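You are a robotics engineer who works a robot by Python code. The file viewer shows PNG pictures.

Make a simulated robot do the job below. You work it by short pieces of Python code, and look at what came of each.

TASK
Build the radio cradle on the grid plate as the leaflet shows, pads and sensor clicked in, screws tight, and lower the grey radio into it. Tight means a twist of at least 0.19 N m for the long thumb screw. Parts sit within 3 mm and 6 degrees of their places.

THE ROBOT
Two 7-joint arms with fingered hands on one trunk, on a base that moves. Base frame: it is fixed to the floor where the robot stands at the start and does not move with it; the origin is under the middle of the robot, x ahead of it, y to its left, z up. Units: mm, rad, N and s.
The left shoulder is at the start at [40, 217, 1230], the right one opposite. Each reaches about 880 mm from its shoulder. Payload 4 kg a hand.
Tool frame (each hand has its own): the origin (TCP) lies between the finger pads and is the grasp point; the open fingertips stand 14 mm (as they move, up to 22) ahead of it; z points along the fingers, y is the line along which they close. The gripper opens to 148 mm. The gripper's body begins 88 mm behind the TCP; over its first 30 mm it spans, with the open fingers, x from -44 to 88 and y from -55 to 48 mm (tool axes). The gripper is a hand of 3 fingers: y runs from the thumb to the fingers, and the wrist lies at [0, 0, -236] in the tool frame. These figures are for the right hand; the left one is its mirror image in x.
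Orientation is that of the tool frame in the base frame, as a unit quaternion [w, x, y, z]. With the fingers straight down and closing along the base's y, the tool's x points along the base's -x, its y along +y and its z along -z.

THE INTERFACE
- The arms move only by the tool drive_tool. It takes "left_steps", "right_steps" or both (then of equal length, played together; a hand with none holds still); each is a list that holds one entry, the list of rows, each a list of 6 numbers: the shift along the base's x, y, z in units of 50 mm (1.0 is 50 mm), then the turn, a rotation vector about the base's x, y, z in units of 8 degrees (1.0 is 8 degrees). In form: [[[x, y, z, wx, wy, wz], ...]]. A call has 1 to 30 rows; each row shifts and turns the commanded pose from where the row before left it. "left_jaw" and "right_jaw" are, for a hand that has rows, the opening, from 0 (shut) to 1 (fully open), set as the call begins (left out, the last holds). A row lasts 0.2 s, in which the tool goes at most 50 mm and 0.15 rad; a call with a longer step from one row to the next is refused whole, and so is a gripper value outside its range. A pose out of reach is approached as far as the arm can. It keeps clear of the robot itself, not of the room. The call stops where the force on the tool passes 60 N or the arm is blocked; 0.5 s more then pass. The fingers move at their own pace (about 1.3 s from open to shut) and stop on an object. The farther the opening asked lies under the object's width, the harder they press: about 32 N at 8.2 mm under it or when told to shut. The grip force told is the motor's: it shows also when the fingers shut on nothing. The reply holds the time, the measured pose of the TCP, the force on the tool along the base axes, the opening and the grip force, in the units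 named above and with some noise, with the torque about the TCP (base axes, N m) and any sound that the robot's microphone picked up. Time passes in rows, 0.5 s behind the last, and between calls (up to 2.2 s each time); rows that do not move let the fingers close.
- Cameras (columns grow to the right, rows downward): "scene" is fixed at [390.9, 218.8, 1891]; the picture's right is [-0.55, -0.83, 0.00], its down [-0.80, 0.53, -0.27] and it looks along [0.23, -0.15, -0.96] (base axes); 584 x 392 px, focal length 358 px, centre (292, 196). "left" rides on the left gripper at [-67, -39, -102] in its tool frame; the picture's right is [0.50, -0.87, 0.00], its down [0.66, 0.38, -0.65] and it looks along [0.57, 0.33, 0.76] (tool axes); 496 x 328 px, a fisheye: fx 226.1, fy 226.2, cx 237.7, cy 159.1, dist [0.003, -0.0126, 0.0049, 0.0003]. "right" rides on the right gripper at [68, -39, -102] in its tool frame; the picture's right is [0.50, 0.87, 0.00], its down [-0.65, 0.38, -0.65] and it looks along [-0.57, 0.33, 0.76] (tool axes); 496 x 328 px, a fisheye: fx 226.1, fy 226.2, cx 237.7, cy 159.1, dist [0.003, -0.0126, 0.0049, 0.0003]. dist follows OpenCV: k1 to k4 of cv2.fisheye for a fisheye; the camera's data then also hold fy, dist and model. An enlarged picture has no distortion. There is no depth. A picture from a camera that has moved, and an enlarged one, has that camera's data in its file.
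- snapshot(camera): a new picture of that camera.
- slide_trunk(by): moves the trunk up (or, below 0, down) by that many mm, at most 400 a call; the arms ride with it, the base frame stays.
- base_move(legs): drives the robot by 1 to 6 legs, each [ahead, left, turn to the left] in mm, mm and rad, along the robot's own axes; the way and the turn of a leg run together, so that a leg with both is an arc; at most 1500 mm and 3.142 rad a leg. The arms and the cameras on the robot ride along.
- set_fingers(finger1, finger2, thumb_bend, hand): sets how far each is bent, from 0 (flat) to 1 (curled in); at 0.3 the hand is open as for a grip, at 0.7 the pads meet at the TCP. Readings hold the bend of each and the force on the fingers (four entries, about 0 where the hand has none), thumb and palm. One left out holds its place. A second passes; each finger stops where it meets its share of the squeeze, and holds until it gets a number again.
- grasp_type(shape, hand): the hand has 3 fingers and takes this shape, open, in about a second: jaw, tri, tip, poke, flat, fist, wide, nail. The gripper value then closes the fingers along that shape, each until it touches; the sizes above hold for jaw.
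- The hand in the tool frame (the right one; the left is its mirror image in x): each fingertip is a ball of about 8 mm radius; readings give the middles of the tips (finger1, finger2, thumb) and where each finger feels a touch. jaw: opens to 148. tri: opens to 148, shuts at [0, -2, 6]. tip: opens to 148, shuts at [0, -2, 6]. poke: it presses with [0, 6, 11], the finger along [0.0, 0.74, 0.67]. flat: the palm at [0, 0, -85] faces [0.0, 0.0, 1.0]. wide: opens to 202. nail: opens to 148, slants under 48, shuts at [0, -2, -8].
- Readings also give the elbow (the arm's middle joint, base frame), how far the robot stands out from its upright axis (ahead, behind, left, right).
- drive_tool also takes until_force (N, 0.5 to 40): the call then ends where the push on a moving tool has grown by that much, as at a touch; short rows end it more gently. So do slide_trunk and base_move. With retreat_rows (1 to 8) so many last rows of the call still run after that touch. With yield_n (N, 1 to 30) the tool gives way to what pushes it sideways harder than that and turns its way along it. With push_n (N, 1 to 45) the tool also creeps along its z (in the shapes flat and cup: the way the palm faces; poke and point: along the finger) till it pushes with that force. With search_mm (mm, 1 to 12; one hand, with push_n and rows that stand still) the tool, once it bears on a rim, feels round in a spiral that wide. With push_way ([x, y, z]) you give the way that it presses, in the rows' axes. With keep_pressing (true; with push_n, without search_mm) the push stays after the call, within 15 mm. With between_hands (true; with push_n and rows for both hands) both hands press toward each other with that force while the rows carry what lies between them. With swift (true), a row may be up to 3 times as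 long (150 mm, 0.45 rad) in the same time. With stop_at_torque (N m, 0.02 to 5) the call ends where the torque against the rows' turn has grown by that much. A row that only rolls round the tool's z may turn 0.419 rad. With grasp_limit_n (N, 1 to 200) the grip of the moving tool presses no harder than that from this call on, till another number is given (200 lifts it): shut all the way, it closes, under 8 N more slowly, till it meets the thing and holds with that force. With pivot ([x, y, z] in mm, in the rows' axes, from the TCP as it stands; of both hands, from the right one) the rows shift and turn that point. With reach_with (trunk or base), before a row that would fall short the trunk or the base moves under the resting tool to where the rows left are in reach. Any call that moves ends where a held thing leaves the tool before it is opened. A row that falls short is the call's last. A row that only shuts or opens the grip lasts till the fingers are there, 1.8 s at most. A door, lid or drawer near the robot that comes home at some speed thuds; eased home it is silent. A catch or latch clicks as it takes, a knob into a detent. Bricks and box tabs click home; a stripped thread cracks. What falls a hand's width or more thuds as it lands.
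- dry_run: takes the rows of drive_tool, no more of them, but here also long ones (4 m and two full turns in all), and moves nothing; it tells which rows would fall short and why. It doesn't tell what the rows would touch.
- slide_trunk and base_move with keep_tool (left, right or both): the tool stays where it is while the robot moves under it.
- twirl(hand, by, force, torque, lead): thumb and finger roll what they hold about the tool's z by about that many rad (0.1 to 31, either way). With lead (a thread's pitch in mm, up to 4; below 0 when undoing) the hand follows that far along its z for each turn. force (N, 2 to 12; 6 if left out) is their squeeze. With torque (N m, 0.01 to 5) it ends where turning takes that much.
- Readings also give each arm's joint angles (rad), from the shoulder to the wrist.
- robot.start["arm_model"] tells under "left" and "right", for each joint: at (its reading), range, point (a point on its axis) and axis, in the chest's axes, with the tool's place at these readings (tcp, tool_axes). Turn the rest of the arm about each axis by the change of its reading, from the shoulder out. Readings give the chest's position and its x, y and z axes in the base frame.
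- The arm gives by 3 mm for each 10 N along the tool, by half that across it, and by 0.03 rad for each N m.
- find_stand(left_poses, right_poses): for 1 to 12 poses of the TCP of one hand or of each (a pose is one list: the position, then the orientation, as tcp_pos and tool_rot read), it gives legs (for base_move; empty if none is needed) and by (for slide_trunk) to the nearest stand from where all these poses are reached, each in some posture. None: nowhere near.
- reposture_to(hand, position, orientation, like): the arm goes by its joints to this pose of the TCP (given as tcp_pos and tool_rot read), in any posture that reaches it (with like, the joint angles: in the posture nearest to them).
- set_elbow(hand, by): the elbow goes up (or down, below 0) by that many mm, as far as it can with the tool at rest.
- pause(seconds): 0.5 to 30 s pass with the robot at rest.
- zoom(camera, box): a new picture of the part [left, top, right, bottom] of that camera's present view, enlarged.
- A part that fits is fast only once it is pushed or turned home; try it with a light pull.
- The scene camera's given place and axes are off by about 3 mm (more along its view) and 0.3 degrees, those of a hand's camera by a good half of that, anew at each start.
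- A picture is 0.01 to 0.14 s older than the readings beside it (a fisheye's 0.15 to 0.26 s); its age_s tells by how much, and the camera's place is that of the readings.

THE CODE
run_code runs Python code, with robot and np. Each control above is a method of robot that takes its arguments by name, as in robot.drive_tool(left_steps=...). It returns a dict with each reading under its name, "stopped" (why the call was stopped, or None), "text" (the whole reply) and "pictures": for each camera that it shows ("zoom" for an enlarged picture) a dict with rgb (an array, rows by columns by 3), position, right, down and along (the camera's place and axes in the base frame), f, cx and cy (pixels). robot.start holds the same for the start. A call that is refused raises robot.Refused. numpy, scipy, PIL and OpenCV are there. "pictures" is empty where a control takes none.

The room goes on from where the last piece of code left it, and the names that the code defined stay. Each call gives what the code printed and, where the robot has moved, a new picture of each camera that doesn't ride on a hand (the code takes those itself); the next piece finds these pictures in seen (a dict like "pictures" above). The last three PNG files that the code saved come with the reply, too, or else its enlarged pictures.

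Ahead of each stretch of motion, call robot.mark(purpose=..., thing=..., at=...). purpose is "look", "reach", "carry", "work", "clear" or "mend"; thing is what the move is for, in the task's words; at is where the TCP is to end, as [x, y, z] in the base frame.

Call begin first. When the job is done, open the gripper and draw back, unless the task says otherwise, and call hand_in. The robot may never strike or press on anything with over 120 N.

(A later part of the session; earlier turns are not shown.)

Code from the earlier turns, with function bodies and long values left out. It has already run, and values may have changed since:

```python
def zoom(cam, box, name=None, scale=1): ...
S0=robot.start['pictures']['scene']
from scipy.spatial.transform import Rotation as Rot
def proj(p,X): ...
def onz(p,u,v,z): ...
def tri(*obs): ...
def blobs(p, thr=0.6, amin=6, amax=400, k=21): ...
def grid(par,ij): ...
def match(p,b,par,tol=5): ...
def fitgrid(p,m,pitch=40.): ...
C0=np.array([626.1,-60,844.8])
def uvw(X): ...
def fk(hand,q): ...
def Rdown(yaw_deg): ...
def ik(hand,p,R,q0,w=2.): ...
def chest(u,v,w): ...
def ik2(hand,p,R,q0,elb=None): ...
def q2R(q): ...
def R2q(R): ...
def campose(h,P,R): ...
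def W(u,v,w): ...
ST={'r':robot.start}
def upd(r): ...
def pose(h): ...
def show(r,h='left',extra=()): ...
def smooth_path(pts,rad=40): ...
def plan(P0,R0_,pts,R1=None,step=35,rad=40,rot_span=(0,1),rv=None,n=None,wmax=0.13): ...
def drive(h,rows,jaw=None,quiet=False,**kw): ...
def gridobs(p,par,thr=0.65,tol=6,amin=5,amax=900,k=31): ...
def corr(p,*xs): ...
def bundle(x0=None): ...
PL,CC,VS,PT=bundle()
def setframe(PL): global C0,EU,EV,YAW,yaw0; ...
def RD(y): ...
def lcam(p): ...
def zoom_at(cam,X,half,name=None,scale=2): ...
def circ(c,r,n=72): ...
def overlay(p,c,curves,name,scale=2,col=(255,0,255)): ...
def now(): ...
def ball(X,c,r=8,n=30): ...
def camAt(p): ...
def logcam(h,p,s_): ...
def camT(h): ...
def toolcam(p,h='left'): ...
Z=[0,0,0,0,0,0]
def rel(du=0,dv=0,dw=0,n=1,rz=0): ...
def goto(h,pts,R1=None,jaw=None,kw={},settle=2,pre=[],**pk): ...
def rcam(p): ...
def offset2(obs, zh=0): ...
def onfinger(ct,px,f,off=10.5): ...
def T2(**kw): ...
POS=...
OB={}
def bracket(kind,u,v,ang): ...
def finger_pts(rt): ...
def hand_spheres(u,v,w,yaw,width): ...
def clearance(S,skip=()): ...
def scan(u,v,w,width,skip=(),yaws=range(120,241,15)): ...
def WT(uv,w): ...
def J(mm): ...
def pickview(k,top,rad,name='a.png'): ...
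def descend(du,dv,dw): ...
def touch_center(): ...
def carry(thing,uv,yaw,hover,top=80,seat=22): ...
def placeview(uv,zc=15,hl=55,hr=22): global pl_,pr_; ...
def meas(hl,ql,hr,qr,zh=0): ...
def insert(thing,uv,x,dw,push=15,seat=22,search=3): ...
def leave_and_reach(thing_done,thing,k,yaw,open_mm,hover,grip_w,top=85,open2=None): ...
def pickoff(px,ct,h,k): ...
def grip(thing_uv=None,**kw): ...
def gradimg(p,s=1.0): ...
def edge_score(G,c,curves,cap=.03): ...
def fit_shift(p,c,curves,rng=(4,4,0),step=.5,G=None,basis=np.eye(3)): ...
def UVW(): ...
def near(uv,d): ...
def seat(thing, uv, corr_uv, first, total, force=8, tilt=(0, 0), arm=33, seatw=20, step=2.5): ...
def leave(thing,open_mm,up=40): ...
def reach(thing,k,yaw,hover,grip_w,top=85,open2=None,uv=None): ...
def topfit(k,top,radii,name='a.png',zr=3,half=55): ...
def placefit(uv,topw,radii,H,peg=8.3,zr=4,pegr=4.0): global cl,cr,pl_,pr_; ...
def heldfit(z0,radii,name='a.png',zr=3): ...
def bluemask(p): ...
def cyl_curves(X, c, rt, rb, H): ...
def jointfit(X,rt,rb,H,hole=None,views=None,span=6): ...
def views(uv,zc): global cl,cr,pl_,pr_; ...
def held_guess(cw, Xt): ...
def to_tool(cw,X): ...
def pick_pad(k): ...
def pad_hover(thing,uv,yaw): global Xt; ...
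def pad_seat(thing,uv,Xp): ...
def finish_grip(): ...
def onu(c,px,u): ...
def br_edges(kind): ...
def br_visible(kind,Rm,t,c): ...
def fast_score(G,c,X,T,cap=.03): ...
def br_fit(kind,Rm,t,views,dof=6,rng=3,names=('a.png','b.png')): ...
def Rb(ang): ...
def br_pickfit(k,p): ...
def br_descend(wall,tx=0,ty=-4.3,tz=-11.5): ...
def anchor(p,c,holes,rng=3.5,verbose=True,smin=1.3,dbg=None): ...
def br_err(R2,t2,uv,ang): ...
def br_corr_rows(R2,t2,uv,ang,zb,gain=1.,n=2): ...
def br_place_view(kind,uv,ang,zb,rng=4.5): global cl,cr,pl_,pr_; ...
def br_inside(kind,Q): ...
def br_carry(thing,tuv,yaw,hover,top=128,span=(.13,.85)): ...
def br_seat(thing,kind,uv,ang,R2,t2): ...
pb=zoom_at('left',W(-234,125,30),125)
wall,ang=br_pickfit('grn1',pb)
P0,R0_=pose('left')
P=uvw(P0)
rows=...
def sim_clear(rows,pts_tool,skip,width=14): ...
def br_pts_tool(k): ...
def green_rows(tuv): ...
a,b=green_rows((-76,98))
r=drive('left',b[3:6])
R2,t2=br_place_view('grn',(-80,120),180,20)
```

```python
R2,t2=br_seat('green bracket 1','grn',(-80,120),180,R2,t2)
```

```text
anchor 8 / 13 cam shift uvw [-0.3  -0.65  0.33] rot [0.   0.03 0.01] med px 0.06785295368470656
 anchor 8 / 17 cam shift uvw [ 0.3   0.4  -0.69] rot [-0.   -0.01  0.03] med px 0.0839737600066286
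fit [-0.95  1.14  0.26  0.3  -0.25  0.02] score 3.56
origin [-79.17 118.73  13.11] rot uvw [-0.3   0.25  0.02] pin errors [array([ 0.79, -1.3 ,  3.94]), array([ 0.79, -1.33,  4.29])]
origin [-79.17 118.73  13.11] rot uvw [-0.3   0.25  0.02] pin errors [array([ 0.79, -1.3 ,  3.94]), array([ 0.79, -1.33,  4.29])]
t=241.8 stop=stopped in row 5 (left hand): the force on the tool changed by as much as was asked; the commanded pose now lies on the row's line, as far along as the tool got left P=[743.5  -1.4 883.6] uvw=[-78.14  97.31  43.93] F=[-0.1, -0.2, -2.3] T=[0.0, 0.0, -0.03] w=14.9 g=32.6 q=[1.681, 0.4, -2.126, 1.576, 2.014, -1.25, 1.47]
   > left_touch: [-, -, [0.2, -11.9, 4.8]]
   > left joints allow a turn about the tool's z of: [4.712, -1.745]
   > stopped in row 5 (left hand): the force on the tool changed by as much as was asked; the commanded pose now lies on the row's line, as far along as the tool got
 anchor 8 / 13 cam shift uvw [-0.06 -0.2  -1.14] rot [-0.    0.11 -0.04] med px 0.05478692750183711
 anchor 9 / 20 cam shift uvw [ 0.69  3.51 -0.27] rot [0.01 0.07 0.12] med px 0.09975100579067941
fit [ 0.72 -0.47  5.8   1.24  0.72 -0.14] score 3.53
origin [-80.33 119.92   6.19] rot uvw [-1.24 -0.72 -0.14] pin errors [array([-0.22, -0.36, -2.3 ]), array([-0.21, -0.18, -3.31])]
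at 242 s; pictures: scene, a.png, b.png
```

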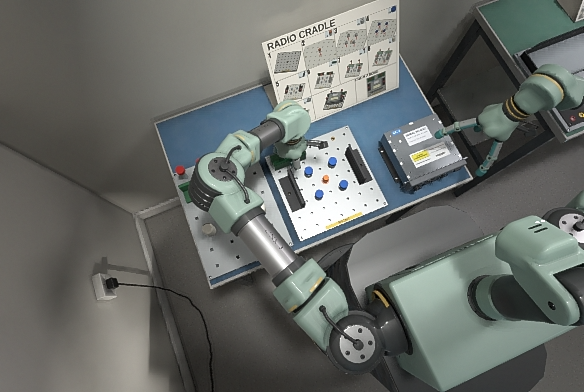

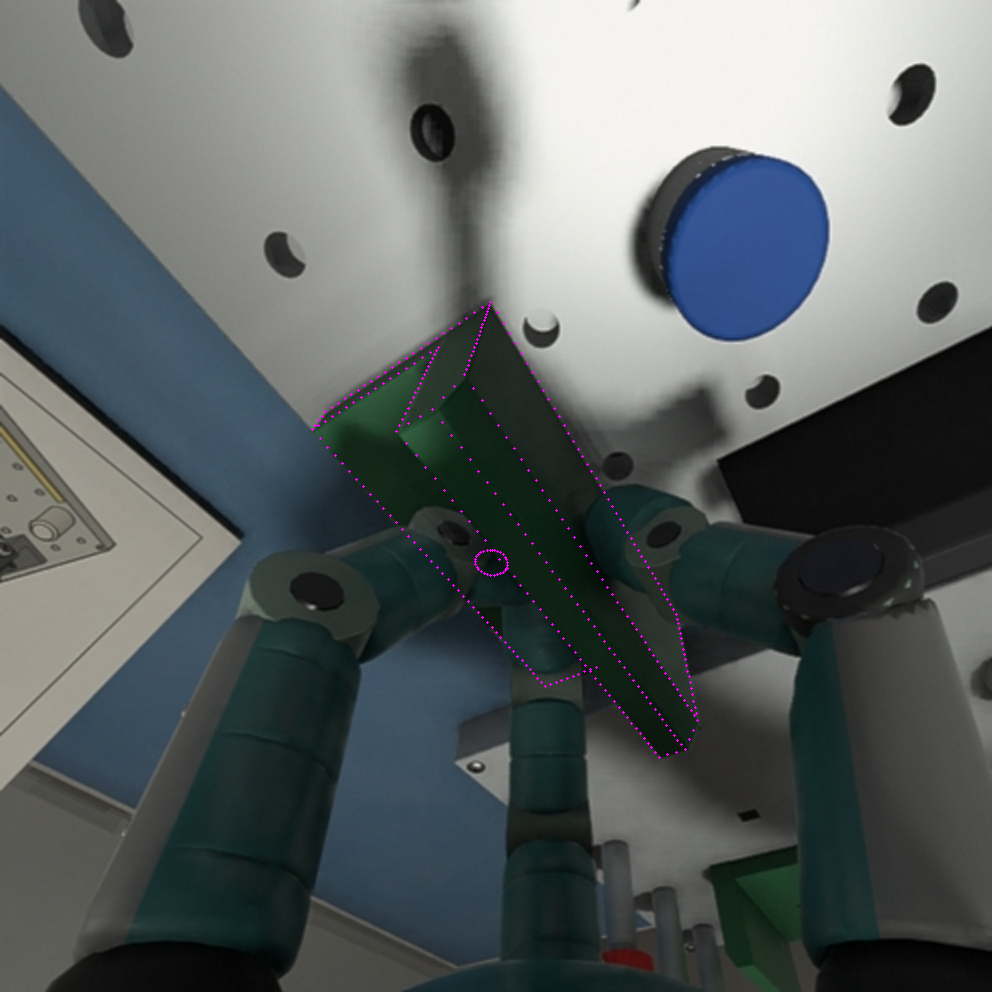

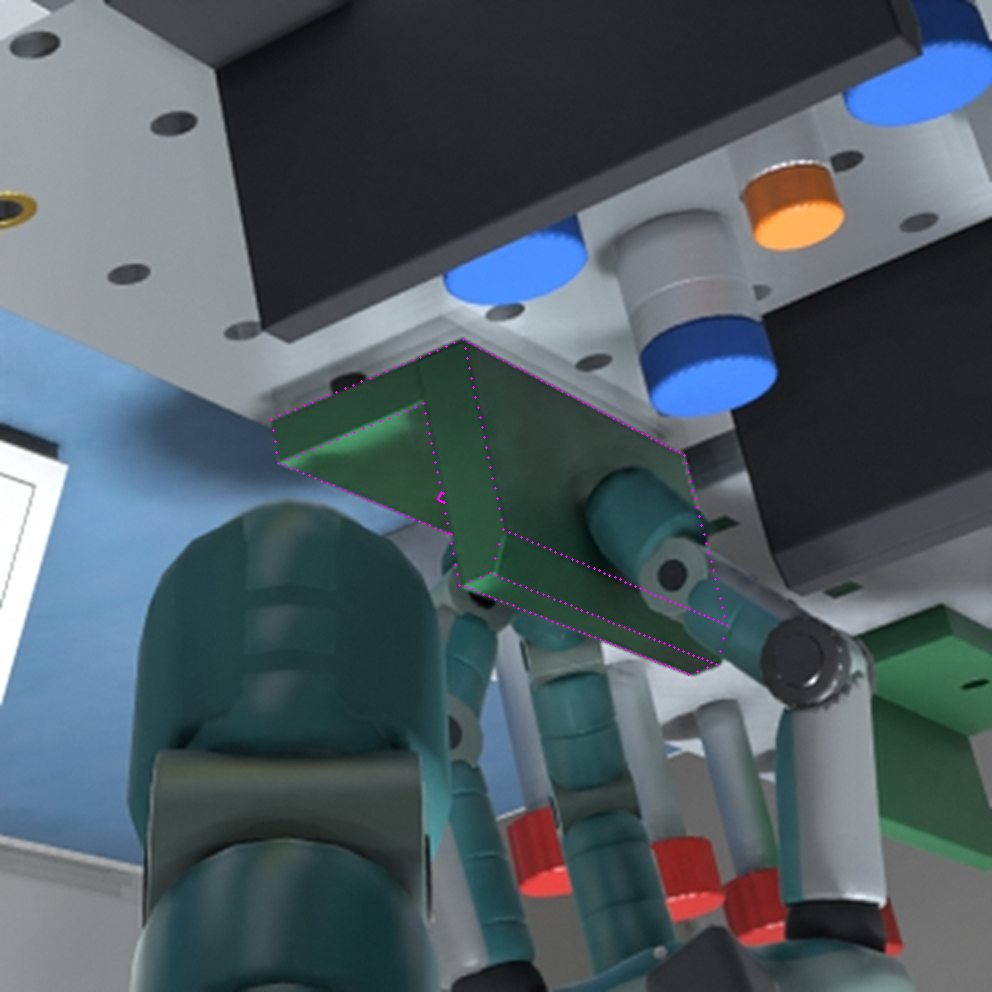

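```python
r=drive('left',rel(0,0,-12,6),until_force=9)
R2,t2=br_place_view('grn',(-80,120),180,1,rng=3)
```

```text
t=243.4 stop=None left P=[742.7  -2.2 875.1] uvw=[-77.2   96.67  35.43] F=[-1.9, -1.3, 4.3] T=[-0.01, 0.0, -0.03] w=15.0 g=32.2 q=[1.663, 0.396, -2.126, 1.564, 1.998, -1.239, 1.464]
   > left_touch: [-, -, [-0.2, -12.0, 5.0]]
   > left joints allow a turn about the tool's z of: [4.712, -1.745]
 anchor 7 / 12 cam shift uvw [0.71 0.88 0.49] rot [-0.01  0.04 -0.04] med px 0.0850608155701309
 anchor 8 / 20 cam shift uvw [1.16 2.61 0.07] rot [-0.06  0.11  0.03] med px 0.15248140629279305
fit [ 0.41  0.74 -0.61  0.36 -0.13  0.08] score 3.69
origin [-80.51 119.1    0.21] rot uvw [-0.36  0.13  0.08] pin errors [array([-0.53, -0.9 , -8.88]), array([-0.53, -1.01, -8.7 ])]
at 243 s; pictures: scene, a.png, b.png
```

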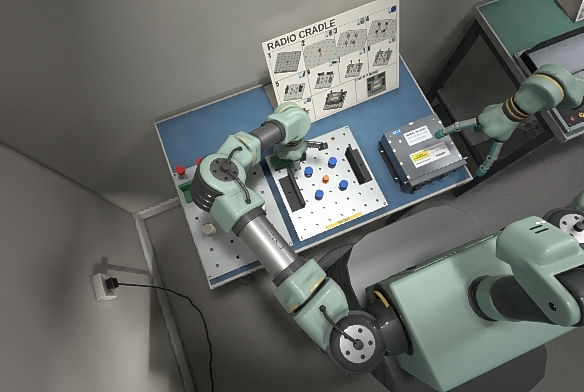

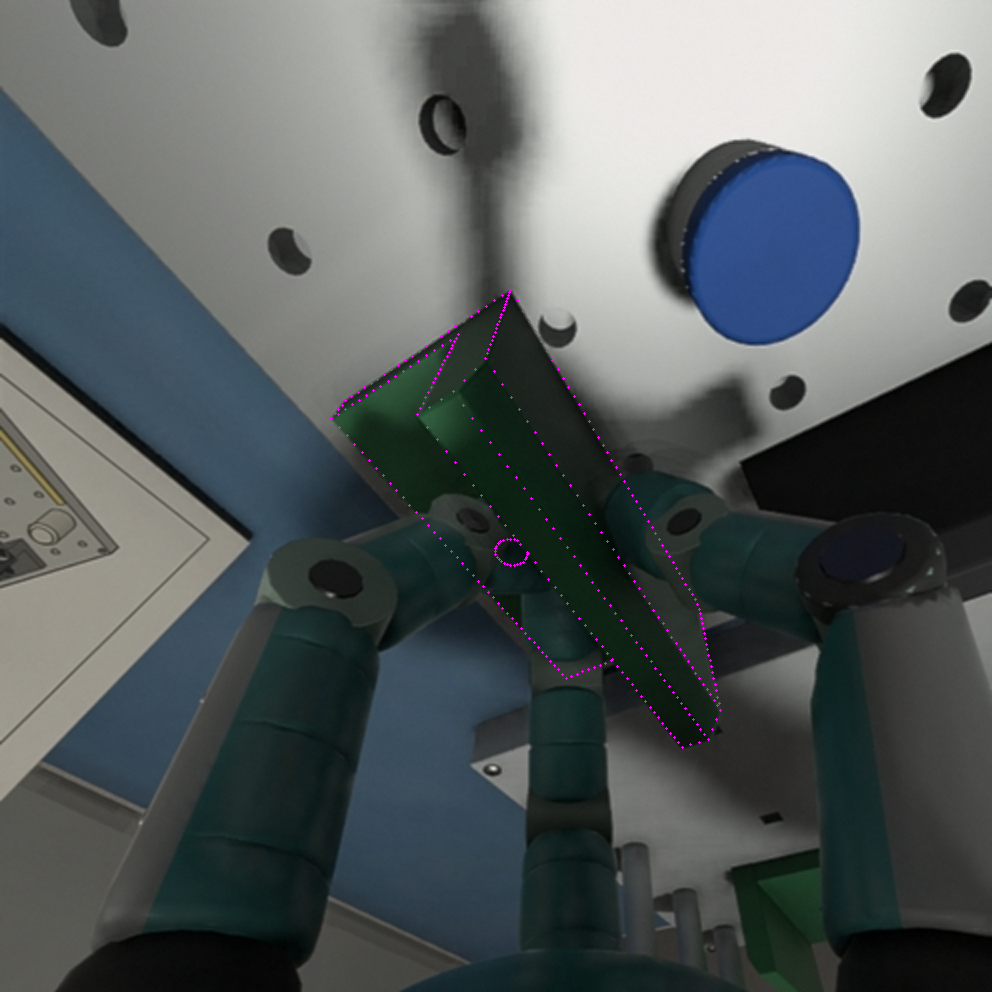

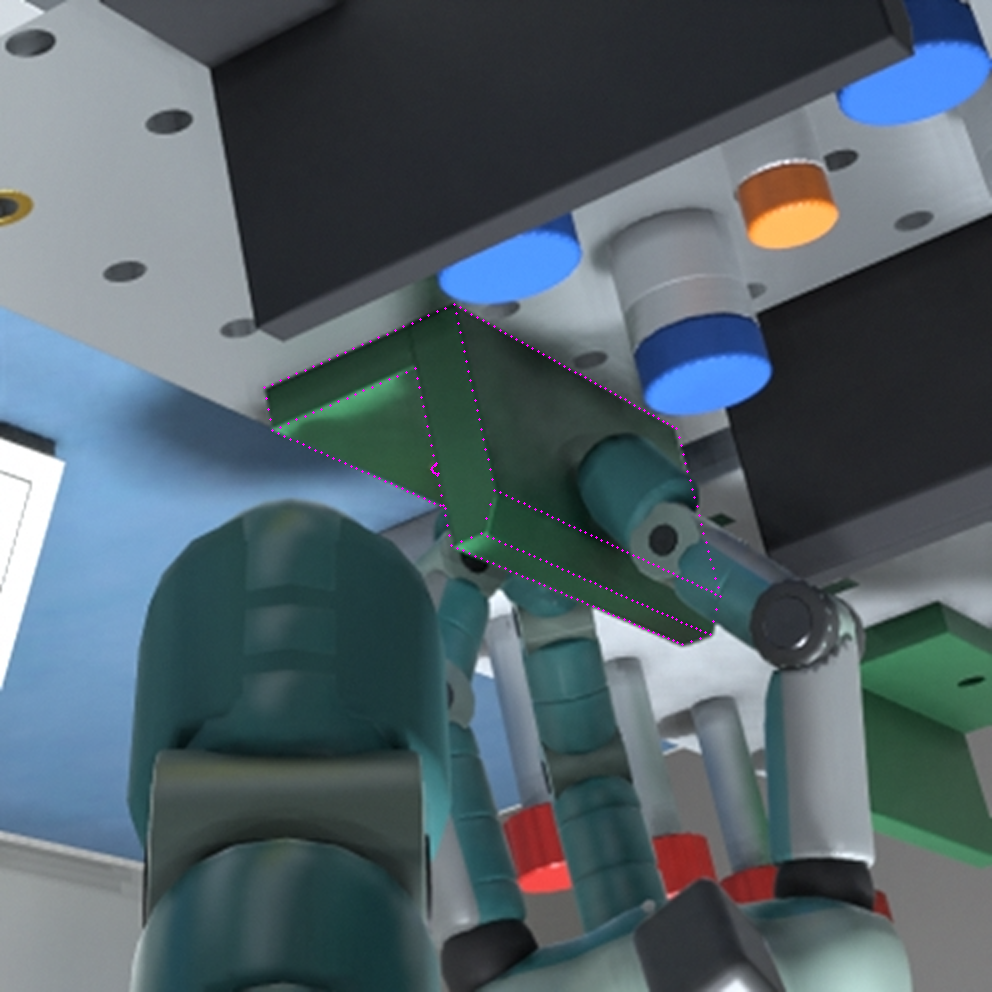

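```python
OB['grn1']=bracket('grn',-80,120,180)
leave('green bracket 1',38)
def turn_rows(P1,R0_,pts,Rt,dyaw,N,rad=30):
    rv=np.array([0,0,np.radians(dyaw)]); res=Rot.from_matrix(Rt@(Rot.from_rotvec(rv).as_matrix()@R0_).T).as_rotvec(); rv=rv+res*[0,0,1]
    path=smooth_path([P1]+pts,rad); s=np.r_[0,np.cumsum(np.linalg.norm(np.diff(path,axis=0),axis=1))]
    f=np.linspace(0,1,N+1); PP=np.stack([np.interp(f*s[-1],s,path[:,k]) for k in range(3)],1)
    wgt=np.ones(N); wgt[[0,-1]]=.5; wgt/=wgt.sum(); dR=wgt[:,None]*rv; dR[-2]+=res*[1,1,0]*.5; dR[-1]+=res*[1,1,0]*.5
    return np.c_[np.diff(PP,axis=0)/50,dR/np.radians(8)].tolist()
P0,R0_=pose('left'); P=uvw(P0); tuv=(-362.5,132.5)
rows=rel(0,0,14)+rel(0,0,20)+rel(0,0,18)+turn_rows(P0+[0,0,52],R0_,[W(P[0],P[1],110),WT(tuv,110),WT(tuv,92)],RD(90),-180,23)+[Z]*3
print(len(rows),sim_clear(rows[:],None,['grn1'],38))
robot.mark(purpose='reach',thing='green bracket 2',at=WT(tuv,39).tolist())
r=drive('left',rows)
pb=zoom_at('left',W(-366,125,35),115); logcam('left',pb,ST['r']); wall,ang=br_pickfit('grn2',pb)
```

```text
29 (np.float64(2.2), 'blk1', 0)
t=252.4 stop=None left P=[834.1 272.4 928.3] uvw=[-364.14  134.45   88.63] F=[0.1, -0.7, -0.2] T=[0.01, 0.0, 0.0] w=37.4 g=0.1 q=[1.4, 0.892, -1.477, 1.243, 2.044, -1.812, -2.227]
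   > left_mean force: [0.03, -0.05, 0.11]
   > right_mean force: [0.15, -0.09, 0.0]
   > left joints allow a turn about the tool's z of: [0.873, -5.585]
fit [-0.58  1.57 -0.69  0.    0.    0.02] score 2.54
wall top middle in tool [-2.69 -1.38 38.33] angle about tool z -0.23106697011466684
at 252 s; pictures: scene, a.png
```

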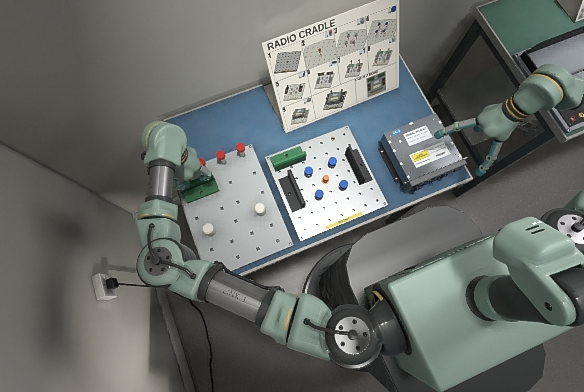

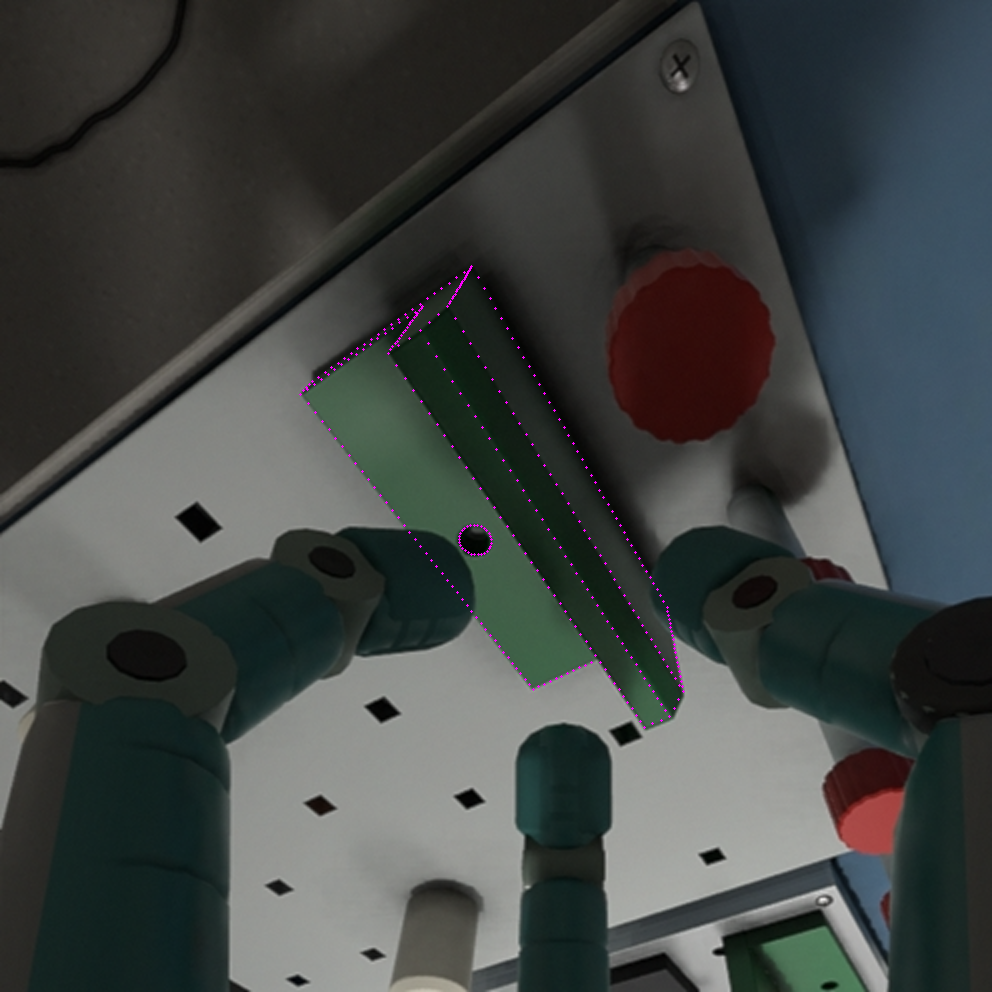

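```python
r=br_descend(wall,tx=-4.5,ty=-5.3,tz=-10.5); print(r['stopped'],r['left_force'])
r=drive('left',[Z]*4,jaw=0); print(r['left_finger forces'],r['left_fingertips'])
assert 9<r['left_width']<24 and r['left_finger forces'][4]>15
pb=zoom_at('left',W(-366,125,30),125); wall,ang=br_pickfit('grn2',pb)
a,b=green_rows((75.5,98.5)); cc=sim_clear(a+b,br_pts_tool('grn2'),['grn2']); print(cc); assert cc[0]>1.5
robot.mark(purpose='carry',thing='green bracket 2',at=WT((75.5,98),37).tolist())
r=drive('left',a+b[:3],quiet=True); assert r['stopped'] is None
r=drive('left',b[3:6])
R2,t2=br_place_view('grn',(80,120),180,23)
```

```text
None [0.1, 0.4, 0.4]
t=255.7 stop=None left P=[828.8 270.3 879.1] uvw=[-361.07  129.65   39.43] F=[-0.4, -0.5, 0.7] T=[-0.02, 0.0, 0.01] w=13.0 g=31.7 q=[1.307, 0.878, -1.485, 1.227, 1.955, -1.681, -2.283]
   > left_mean force: [0.28, -0.02, -0.07]
   > left_touch: [-, -, [0.0, -12.6, 6.1]]
   > right_mean force: [0.01, -0.14, -0.16]
   > left joints allow a turn about the tool's z of: [0.698, -5.585]
[0.1, 0.0, 0.1, 0.0, 29.2, 0.0] [[-6.3, 4.2, 4.6], [5.4, 5.1, 5.0], [0.0, -17.1, 5.0]]
fit [-0.03  2.68  1.09  0.    0.    0.05] score 2.09
wall top middle in tool [ -5.43  -7.19 -12.65] angle about tool z -0.2654543097960888
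(np.float64(4.6), 'scr3', 0)
t=263.5 stop=None left P=[ 716.1 -151.1  897.3] uvw=[74.04 98.73 57.63] F=[-0.5, -0.4, -1.6] T=[-0.01, 0.01, 0.0] w=12.9 g=31.9 q=[1.702, 0.016, -2.15, 1.328, 2.21, -1.236, 1.531]
   > left_mean force: [-0.08, 0.0, -0.82]
   > left_touch: [-, -, [0.4, -13.3, 4.2]]
   > right_mean force: [-0.01, -0.23, 0.13]
   > left joints allow a turn about the tool's z of: [4.887, -1.745]
 anchor 6 / 21 cam shift uvw [ 0.32 -0.07  1.72] rot [ 0.04  0.06 -0.07] med px 0.05257385667025005
 anchor 4 / 12 cam shift uvw [1.16 1.35 0.84] rot [-0.04 -0.   -0.  ] med px 0.04274134452966649
fit [-0.57  0.09 -0.05  0.55 -0.81 -0.3 ] score 3.21
origin [ 80.37 119.66  22.68] rot uvw [-0.55  0.81 -0.3 ] pin errors [array([ 0.23, -0.64, 13.12]), array([ 0.24, -0.21, 14.25])]
at 264 s; pictures: scene, a.png, b.png
```

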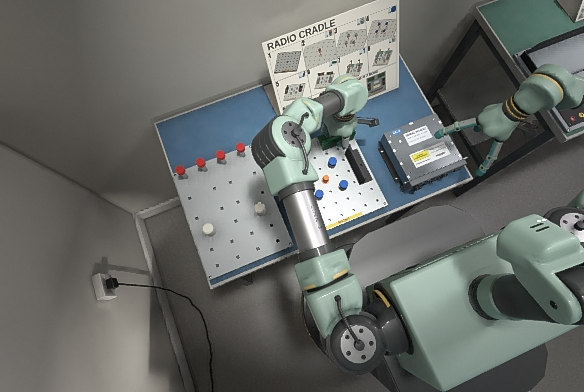

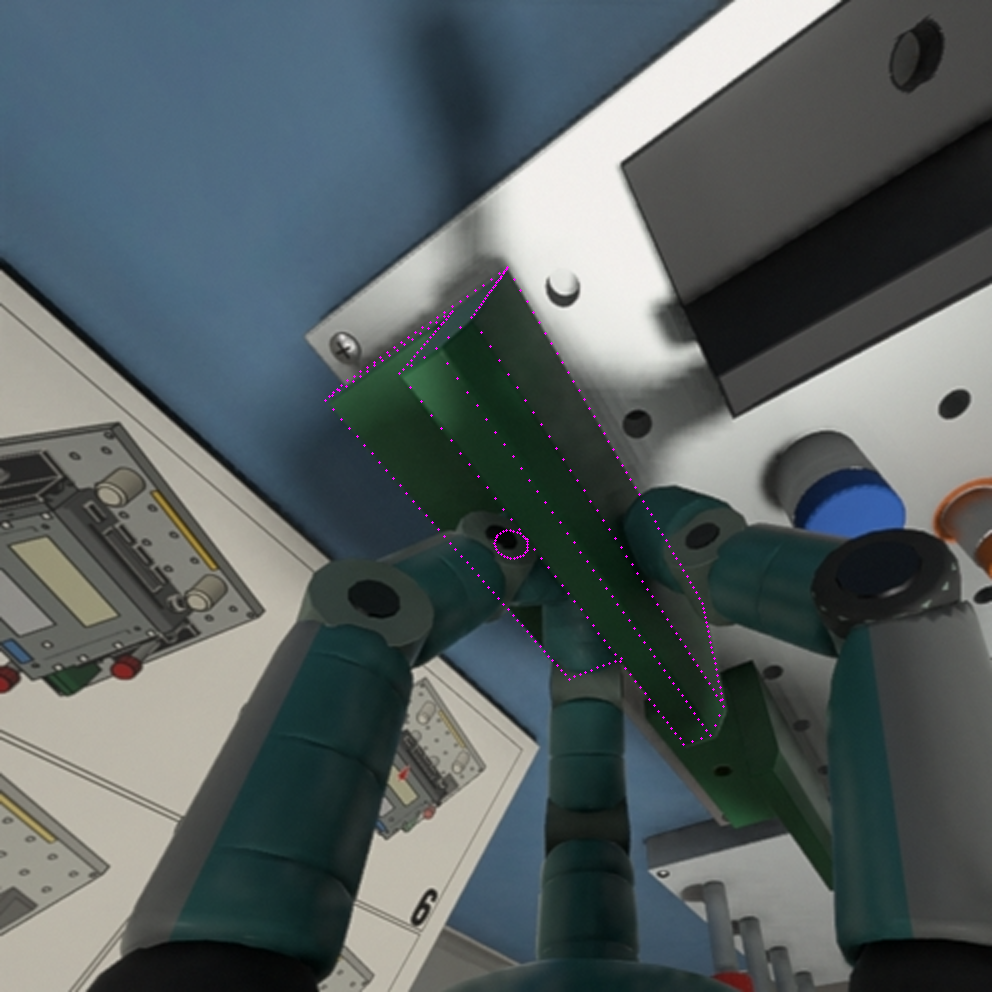

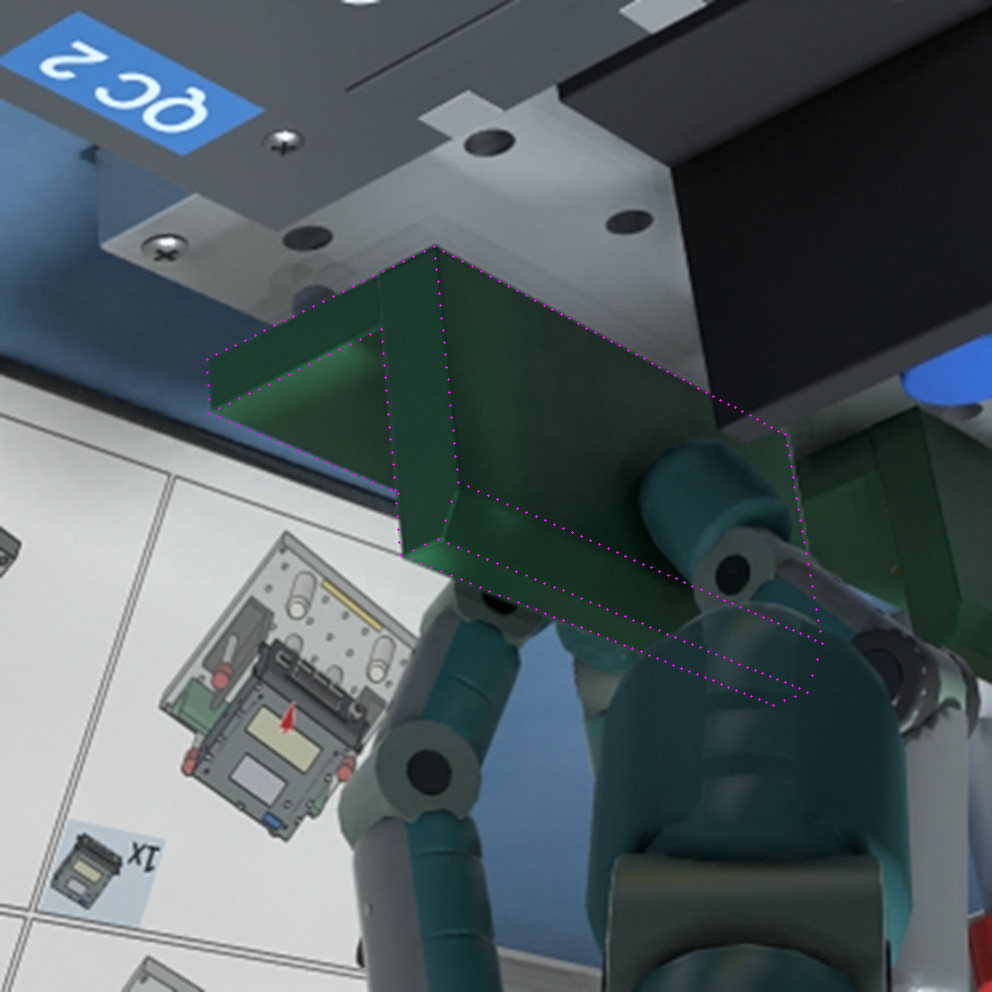

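```python
R2,t2=br_seat('green bracket 2','grn',(80,120),180,R2,t2)
pf=zoom('right',[95,140,235,290],'c.png',2)
```

```text
anchor 7 / 21 cam shift uvw [-0.01 -1.52  0.75] rot [0.03 0.01 0.  ] med px 0.1089075868714815
 anchor 4 / 12 cam shift uvw [0.39 2.22 0.15] rot [-0.03  0.01 -0.02] med px 0.08331920730974218
fit [-0.02  0.28  0.36  0.26  0.16 -0.03] score 3.32
origin [ 80.1  119.61  13.23] rot uvw [-0.26 -0.16 -0.03] pin errors [array([ 0.13, -0.46,  4.34]), array([ 0.13, -0.41,  4.12])]
origin [ 80.1  119.61  13.23] rot uvw [-0.26 -0.16 -0.03] pin errors [array([ 0.13, -0.46,  4.34]), array([ 0.13, -0.41,  4.12])]
t=266.6 stop=stopped in row 8 (left hand): the force on the tool changed by as much as was asked; the commanded pose now lies on the row's line, as far along as the tool got left P=[ 716.3 -152.2  875.6] uvw=[75.08 99.13 35.93] F=[-1.5, 0.0, 0.2] T=[-0.01, 0.0, -0.01] w=13.0 g=32.1 q=[1.66, 0.017, -2.159, 1.318, 2.155, -1.194, 1.532]
   > left_touch: [-, -, [0.1, -12.5, 5.5]]
   > left joints allow a turn about the tool's z of: [4.712, -1.745]
   > stopped in row 8 (left hand): the force on the tool changed by as much as was asked; the commanded pose now lies on the row's line, as far along as the tool got
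 anchor 5 / 19 cam shift uvw [-0.67  0.53 -0.18] rot [-0.02  0.02 -0.01] med px 0.09961953988948835
 anchor 3 / 12 cam shift uvw [0.73 0.24 0.14] rot [ 0.05  0.02 -0.07] med px 0.13585802619891751
fit [ 0.19  0.39 -0.56  0.42  0.18 -0.18] score 3.34
origin [ 79.98 119.43   0.24] rot uvw [-0.42 -0.18 -0.18] pin errors [array([ 0.01, -0.76, -8.64]), array([ 0.01, -0.51, -8.89])]
at 267 s; pictures: scene, a.png, b.png, c.png
```

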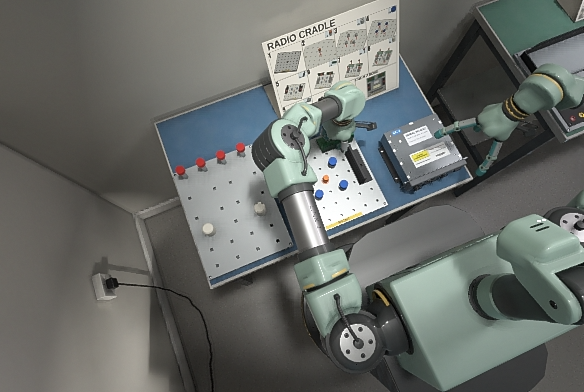

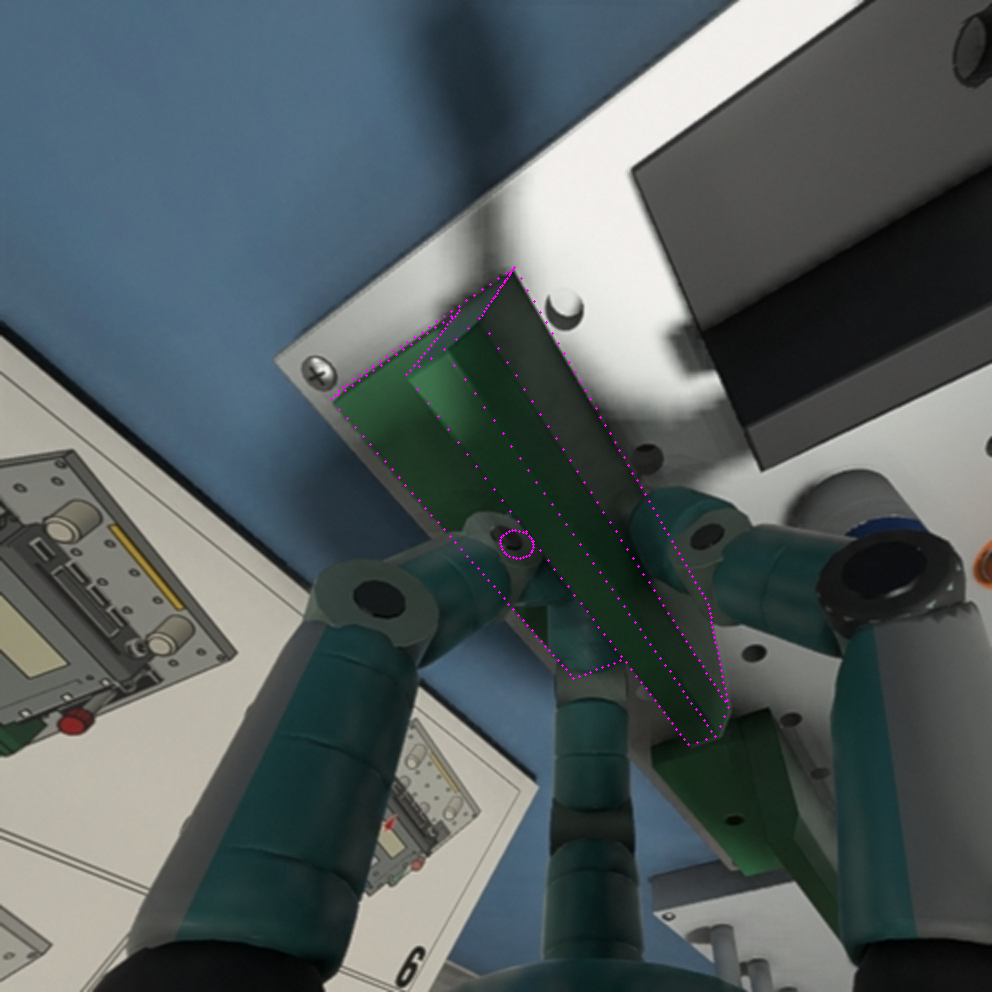

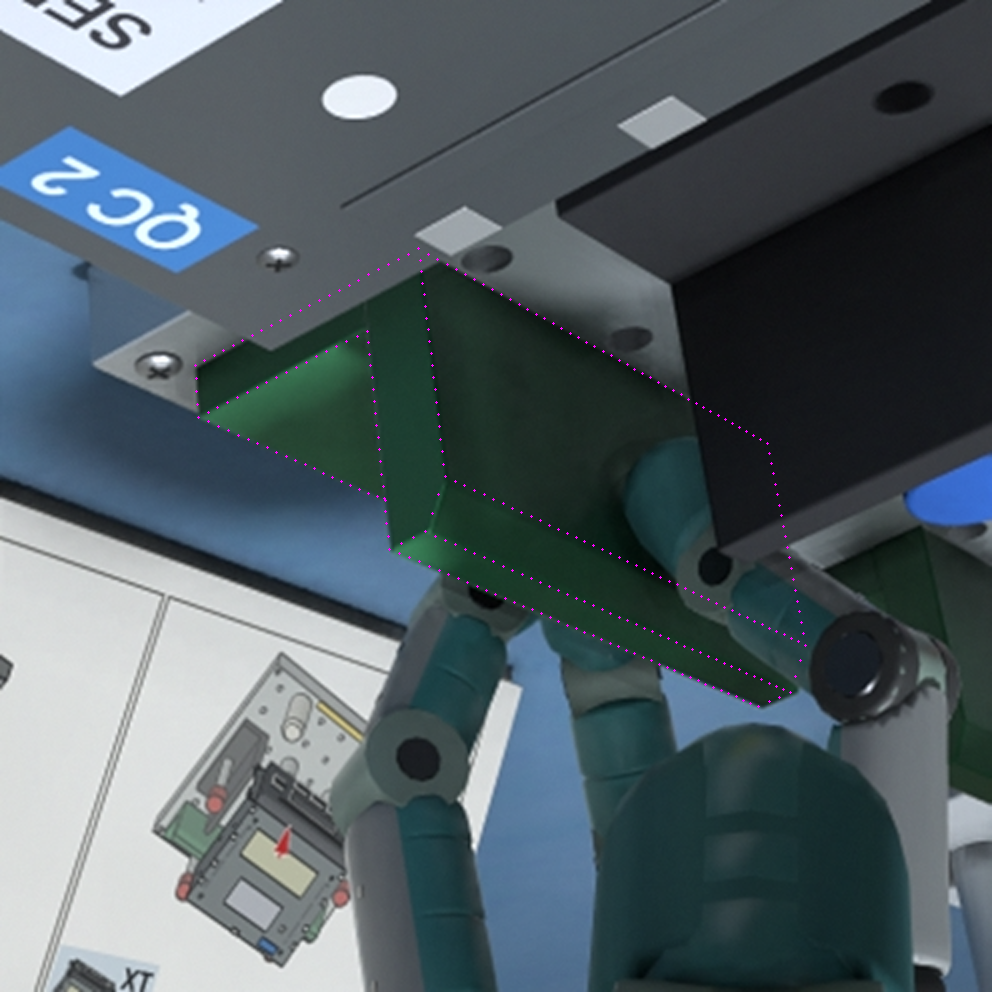

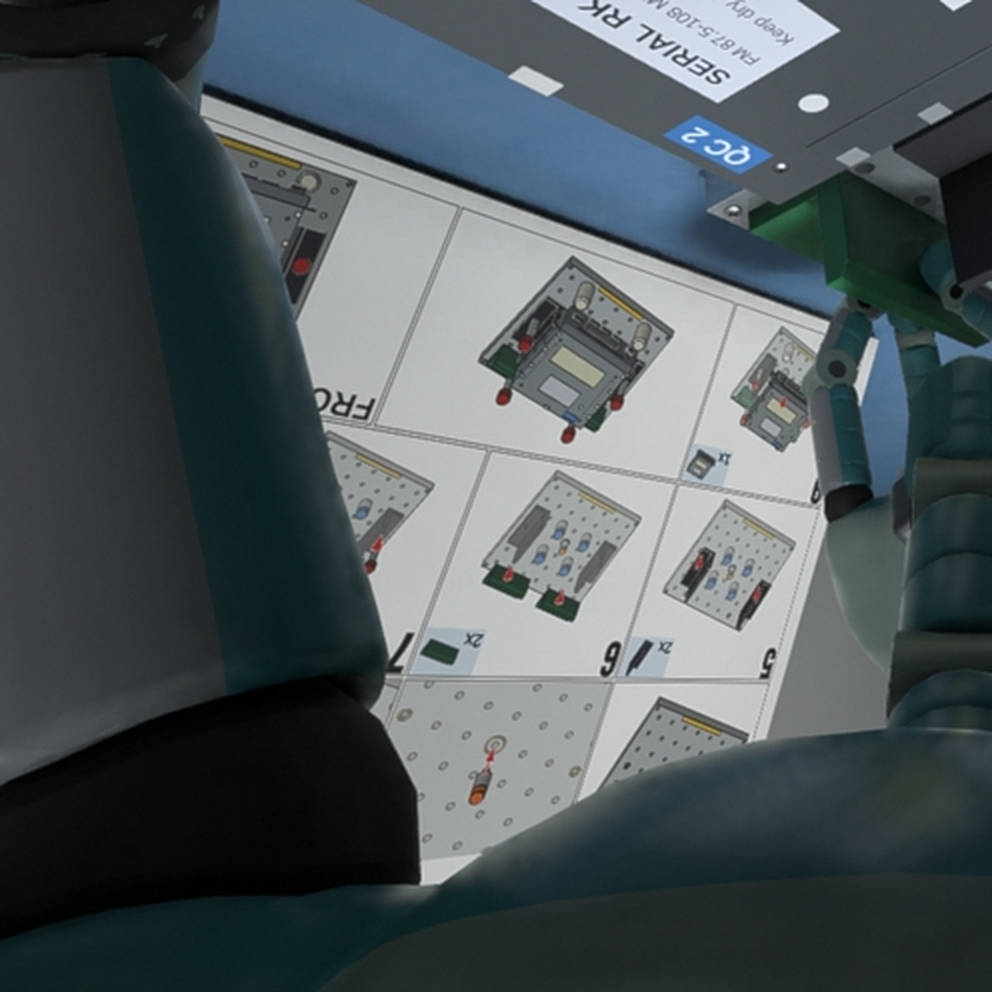

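```python
cs=corr(S0,CC['scene']); bl=uvw(onz(cs,285,133,C0[2]-18)); print('leaflet bottom-left',bl,'top-left',onu(cs,(262*2,42*2),bl[0]))
OB['grn2']=bracket('grn',80,120,180)
for k in('scr1','scr2','scr3','scr4'): print(k,scan(*POS[k],68,38,[x for x in('scr1','scr2','scr3','scr4') if x<=k],range(150,281,10)))
leave('green bracket 2',36)
P0,R0_=pose('left'); P=uvw(P0)
rows=rel(0,0,14)+rel(0,0,22)+plan(P0+[0,0,36],R0_,[W(P[0],P[1],112),WT(POS['scr1'],112),WT(POS['scr1'],104)],RD(215),rot_span=(.08,.95),rad=35)
print(len(rows),sim_clear(rows,None,['grn2'],36))
robot.mark(purpose='reach',thing='thumb screw 1',at=WT(POS['scr1'],68).tolist())
r=drive('left',rows)
r=upd(robot.grasp_type(shape='tip',hand='left')); show(r); print(r['left_fingertips'],r['left_shape'])
```

```text
leaflet bottom-left [-51.18 205.3  -18.  ] top-left [-51.18 352.37 249.33]
scr1 150:12 160:6 170:2 180:1 190:2 200:6 210:12 220:18 230:25 240:32 250:25 260:19 270:12 280:6
scr2 150:12 160:6 170:2 180:1 190:2 200:6 210:12 220:19 230:25 240:32 250:25 260:19 270:12 280:6
scr3 150:12 160:6 170:2 180:1 190:2 200:6 210:12 220:18 230:25 240:31 250:25 260:19 270:12 280:6
scr4 150:121 160:121 170:123 180:127 190:133 200:139 210:146 220:145 230:138 240:132 250:127 260:123 270:121 280:121
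14 (np.float64(4.5), 'blk2', 0)
t=271.3 stop=None left P=[844.1 111.  942.8] uvw=[-207.55  174.82  103.13] F=[0.0, 0.5, 0.7] T=[0.0, -0.01, 0.01] w=36.3 g=0.1 q=[1.627, 0.578, -1.873, 1.208, 2.194, -1.592, 0.117]
   > left joints allow a turn about the tool's z of: [3.316, -3.142]
t=272.2 stop=None left P=[844.1 110.9 943.2] uvw=[-207.45  174.83  103.53] F=[1.5, 0.1, 0.3] T=[0.0, 0.03, 0.01] w=138.2 g=0.1 q=[1.628, 0.578, -1.874, 1.208, 2.192, -1.592, 0.119]
[[-70.5, 40.7, 7.0], [69.2, 40.1, 6.3], [-0.1, -81.4, 6.6]] tip
at 272 s; pictures: scene
```

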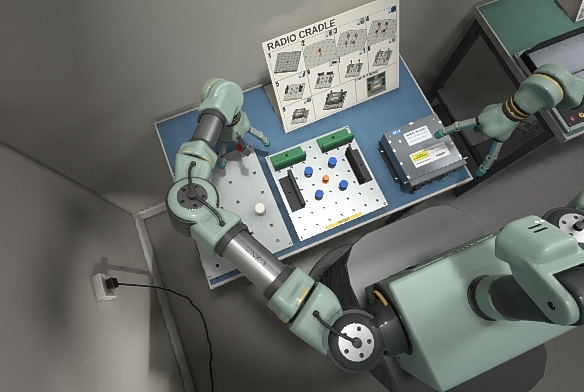

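```python
r=drive('left',rel(0.8,-0.2,-13,8)+[Z]*3,jaw=J(38)); print(r['left_fingertips'])
dv=topfit('scr1',68.6,(12.7,))
p2=zoom_at('right',W(*POS['scr1'],45),16,'b.png')
```

```text
t=275.1 stop=None left P=[845.  110.5 931.2] uvw=[-207.23  175.79   91.53] F=[-0.7, 0.2, -0.6] T=[0.02, -0.03, 0.01] w=36.6 g=0.0 q=[1.604, 0.571, -1.871, 1.199, 2.171, -1.571, 0.112]
   > left_mean force: [0.03, 0.09, 0.16]
   > right_mean force: [0.2, 0.13, 0.02]
   > left joints allow a turn about the tool's z of: [3.316, -3.142]
[[-23.2, 13.1, 6.7], [23.2, 12.9, 6.0], [-0.3, -25.7, 6.5]]
top in tool [-0.92 -1.15 20.78] score 2.44 vision duvw [ -0.31  -1.55 -20.77] world duvw [  0.63  -1.19 -22.93]
at 275 s; pictures: scene, a.png, b.png
```

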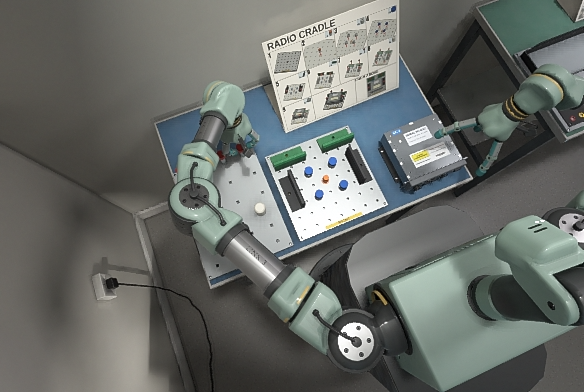

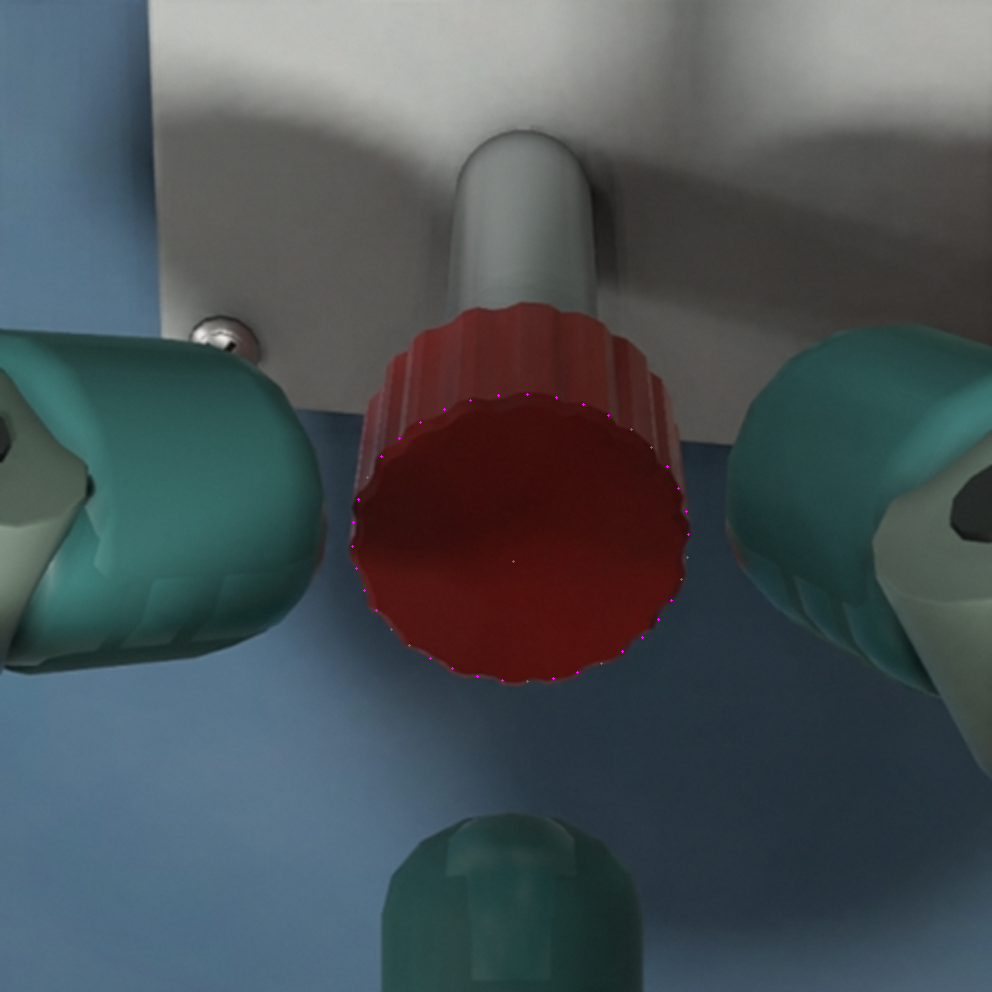

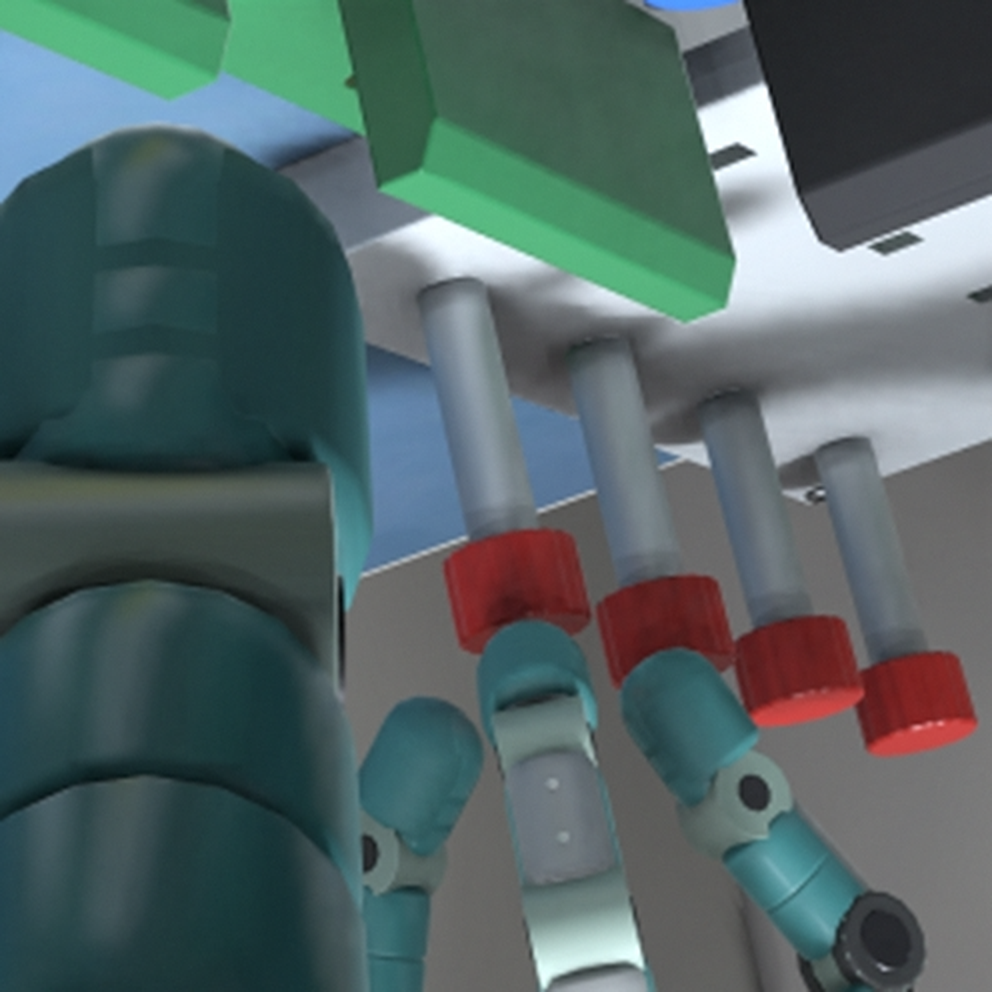

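```python
def pick_screw(k,dv):
    drive('left',descend(dv[0]*.8,dv[1]*.8,dv[2]+4)+[Z]*2,quiet=True)
    dv=topfit(k,68.6,(12.85,),zr=3); c=dv[:2]*.8 if np.hypot(*dv[:2])>.7 else (0,0)
    drive('left',rel(c[0],c[1],min(dv[2]-1.5,-1),2),quiet=True)
    r=drive('left',[Z]*5,jaw=0); print(r['left_finger forces'],touch_center())
    return topfit(k,68.6,(12.85,),zr=3)
dv=topfit('scr1',68.6,(12.85,))
dv=pick_screw('scr1',dv)
```

```text
top in tool [ 0.12 -0.49 22.69] score 2.45 vision duvw [ -0.36  -0.33 -22.69] world duvw [  0.63  -1.19 -22.93]
top in tool [-0.08  0.09  5.3 ] score 2.39 vision duvw [ 0.15 -0.05 -5.3 ] world duvw [-0.71  0.48 -5.03]
t=279.4 stop=None left P=[843.7 110.3 905.5] uvw=[-206.79  174.56   65.83] F=[-0.5, -0.6, -0.6] T=[-0.05, -0.02, 0.02] w=23.0 g=32.4 q=[1.581, 0.56, -1.908, 1.183, 2.152, -1.506, 0.077]
   > left_mean force: [0.16, 0.02, 0.03]
   > left_touch: [[-12.1, 7.8, 4.8], [11.5, 6.4, 4.7], [0.0, -11.0, 4.4]]
   > right_mean force: [0.08, -0.16, 0.14]
   > left joints allow a turn about the tool's z of: [3.142, -3.142]
[27.7, 28.4, 0.0, 0.0, 29.0, 0.0] (array([-0.49,  2.92]), array([5. , 4.8, 3.6]))
top in tool [-1.06  2.01 -3.86] score 2.07 vision duvw [2.24 0.31 3.87] world duvw [0.19 0.04 2.77]
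at 279 s; pictures: scene, a.png
```

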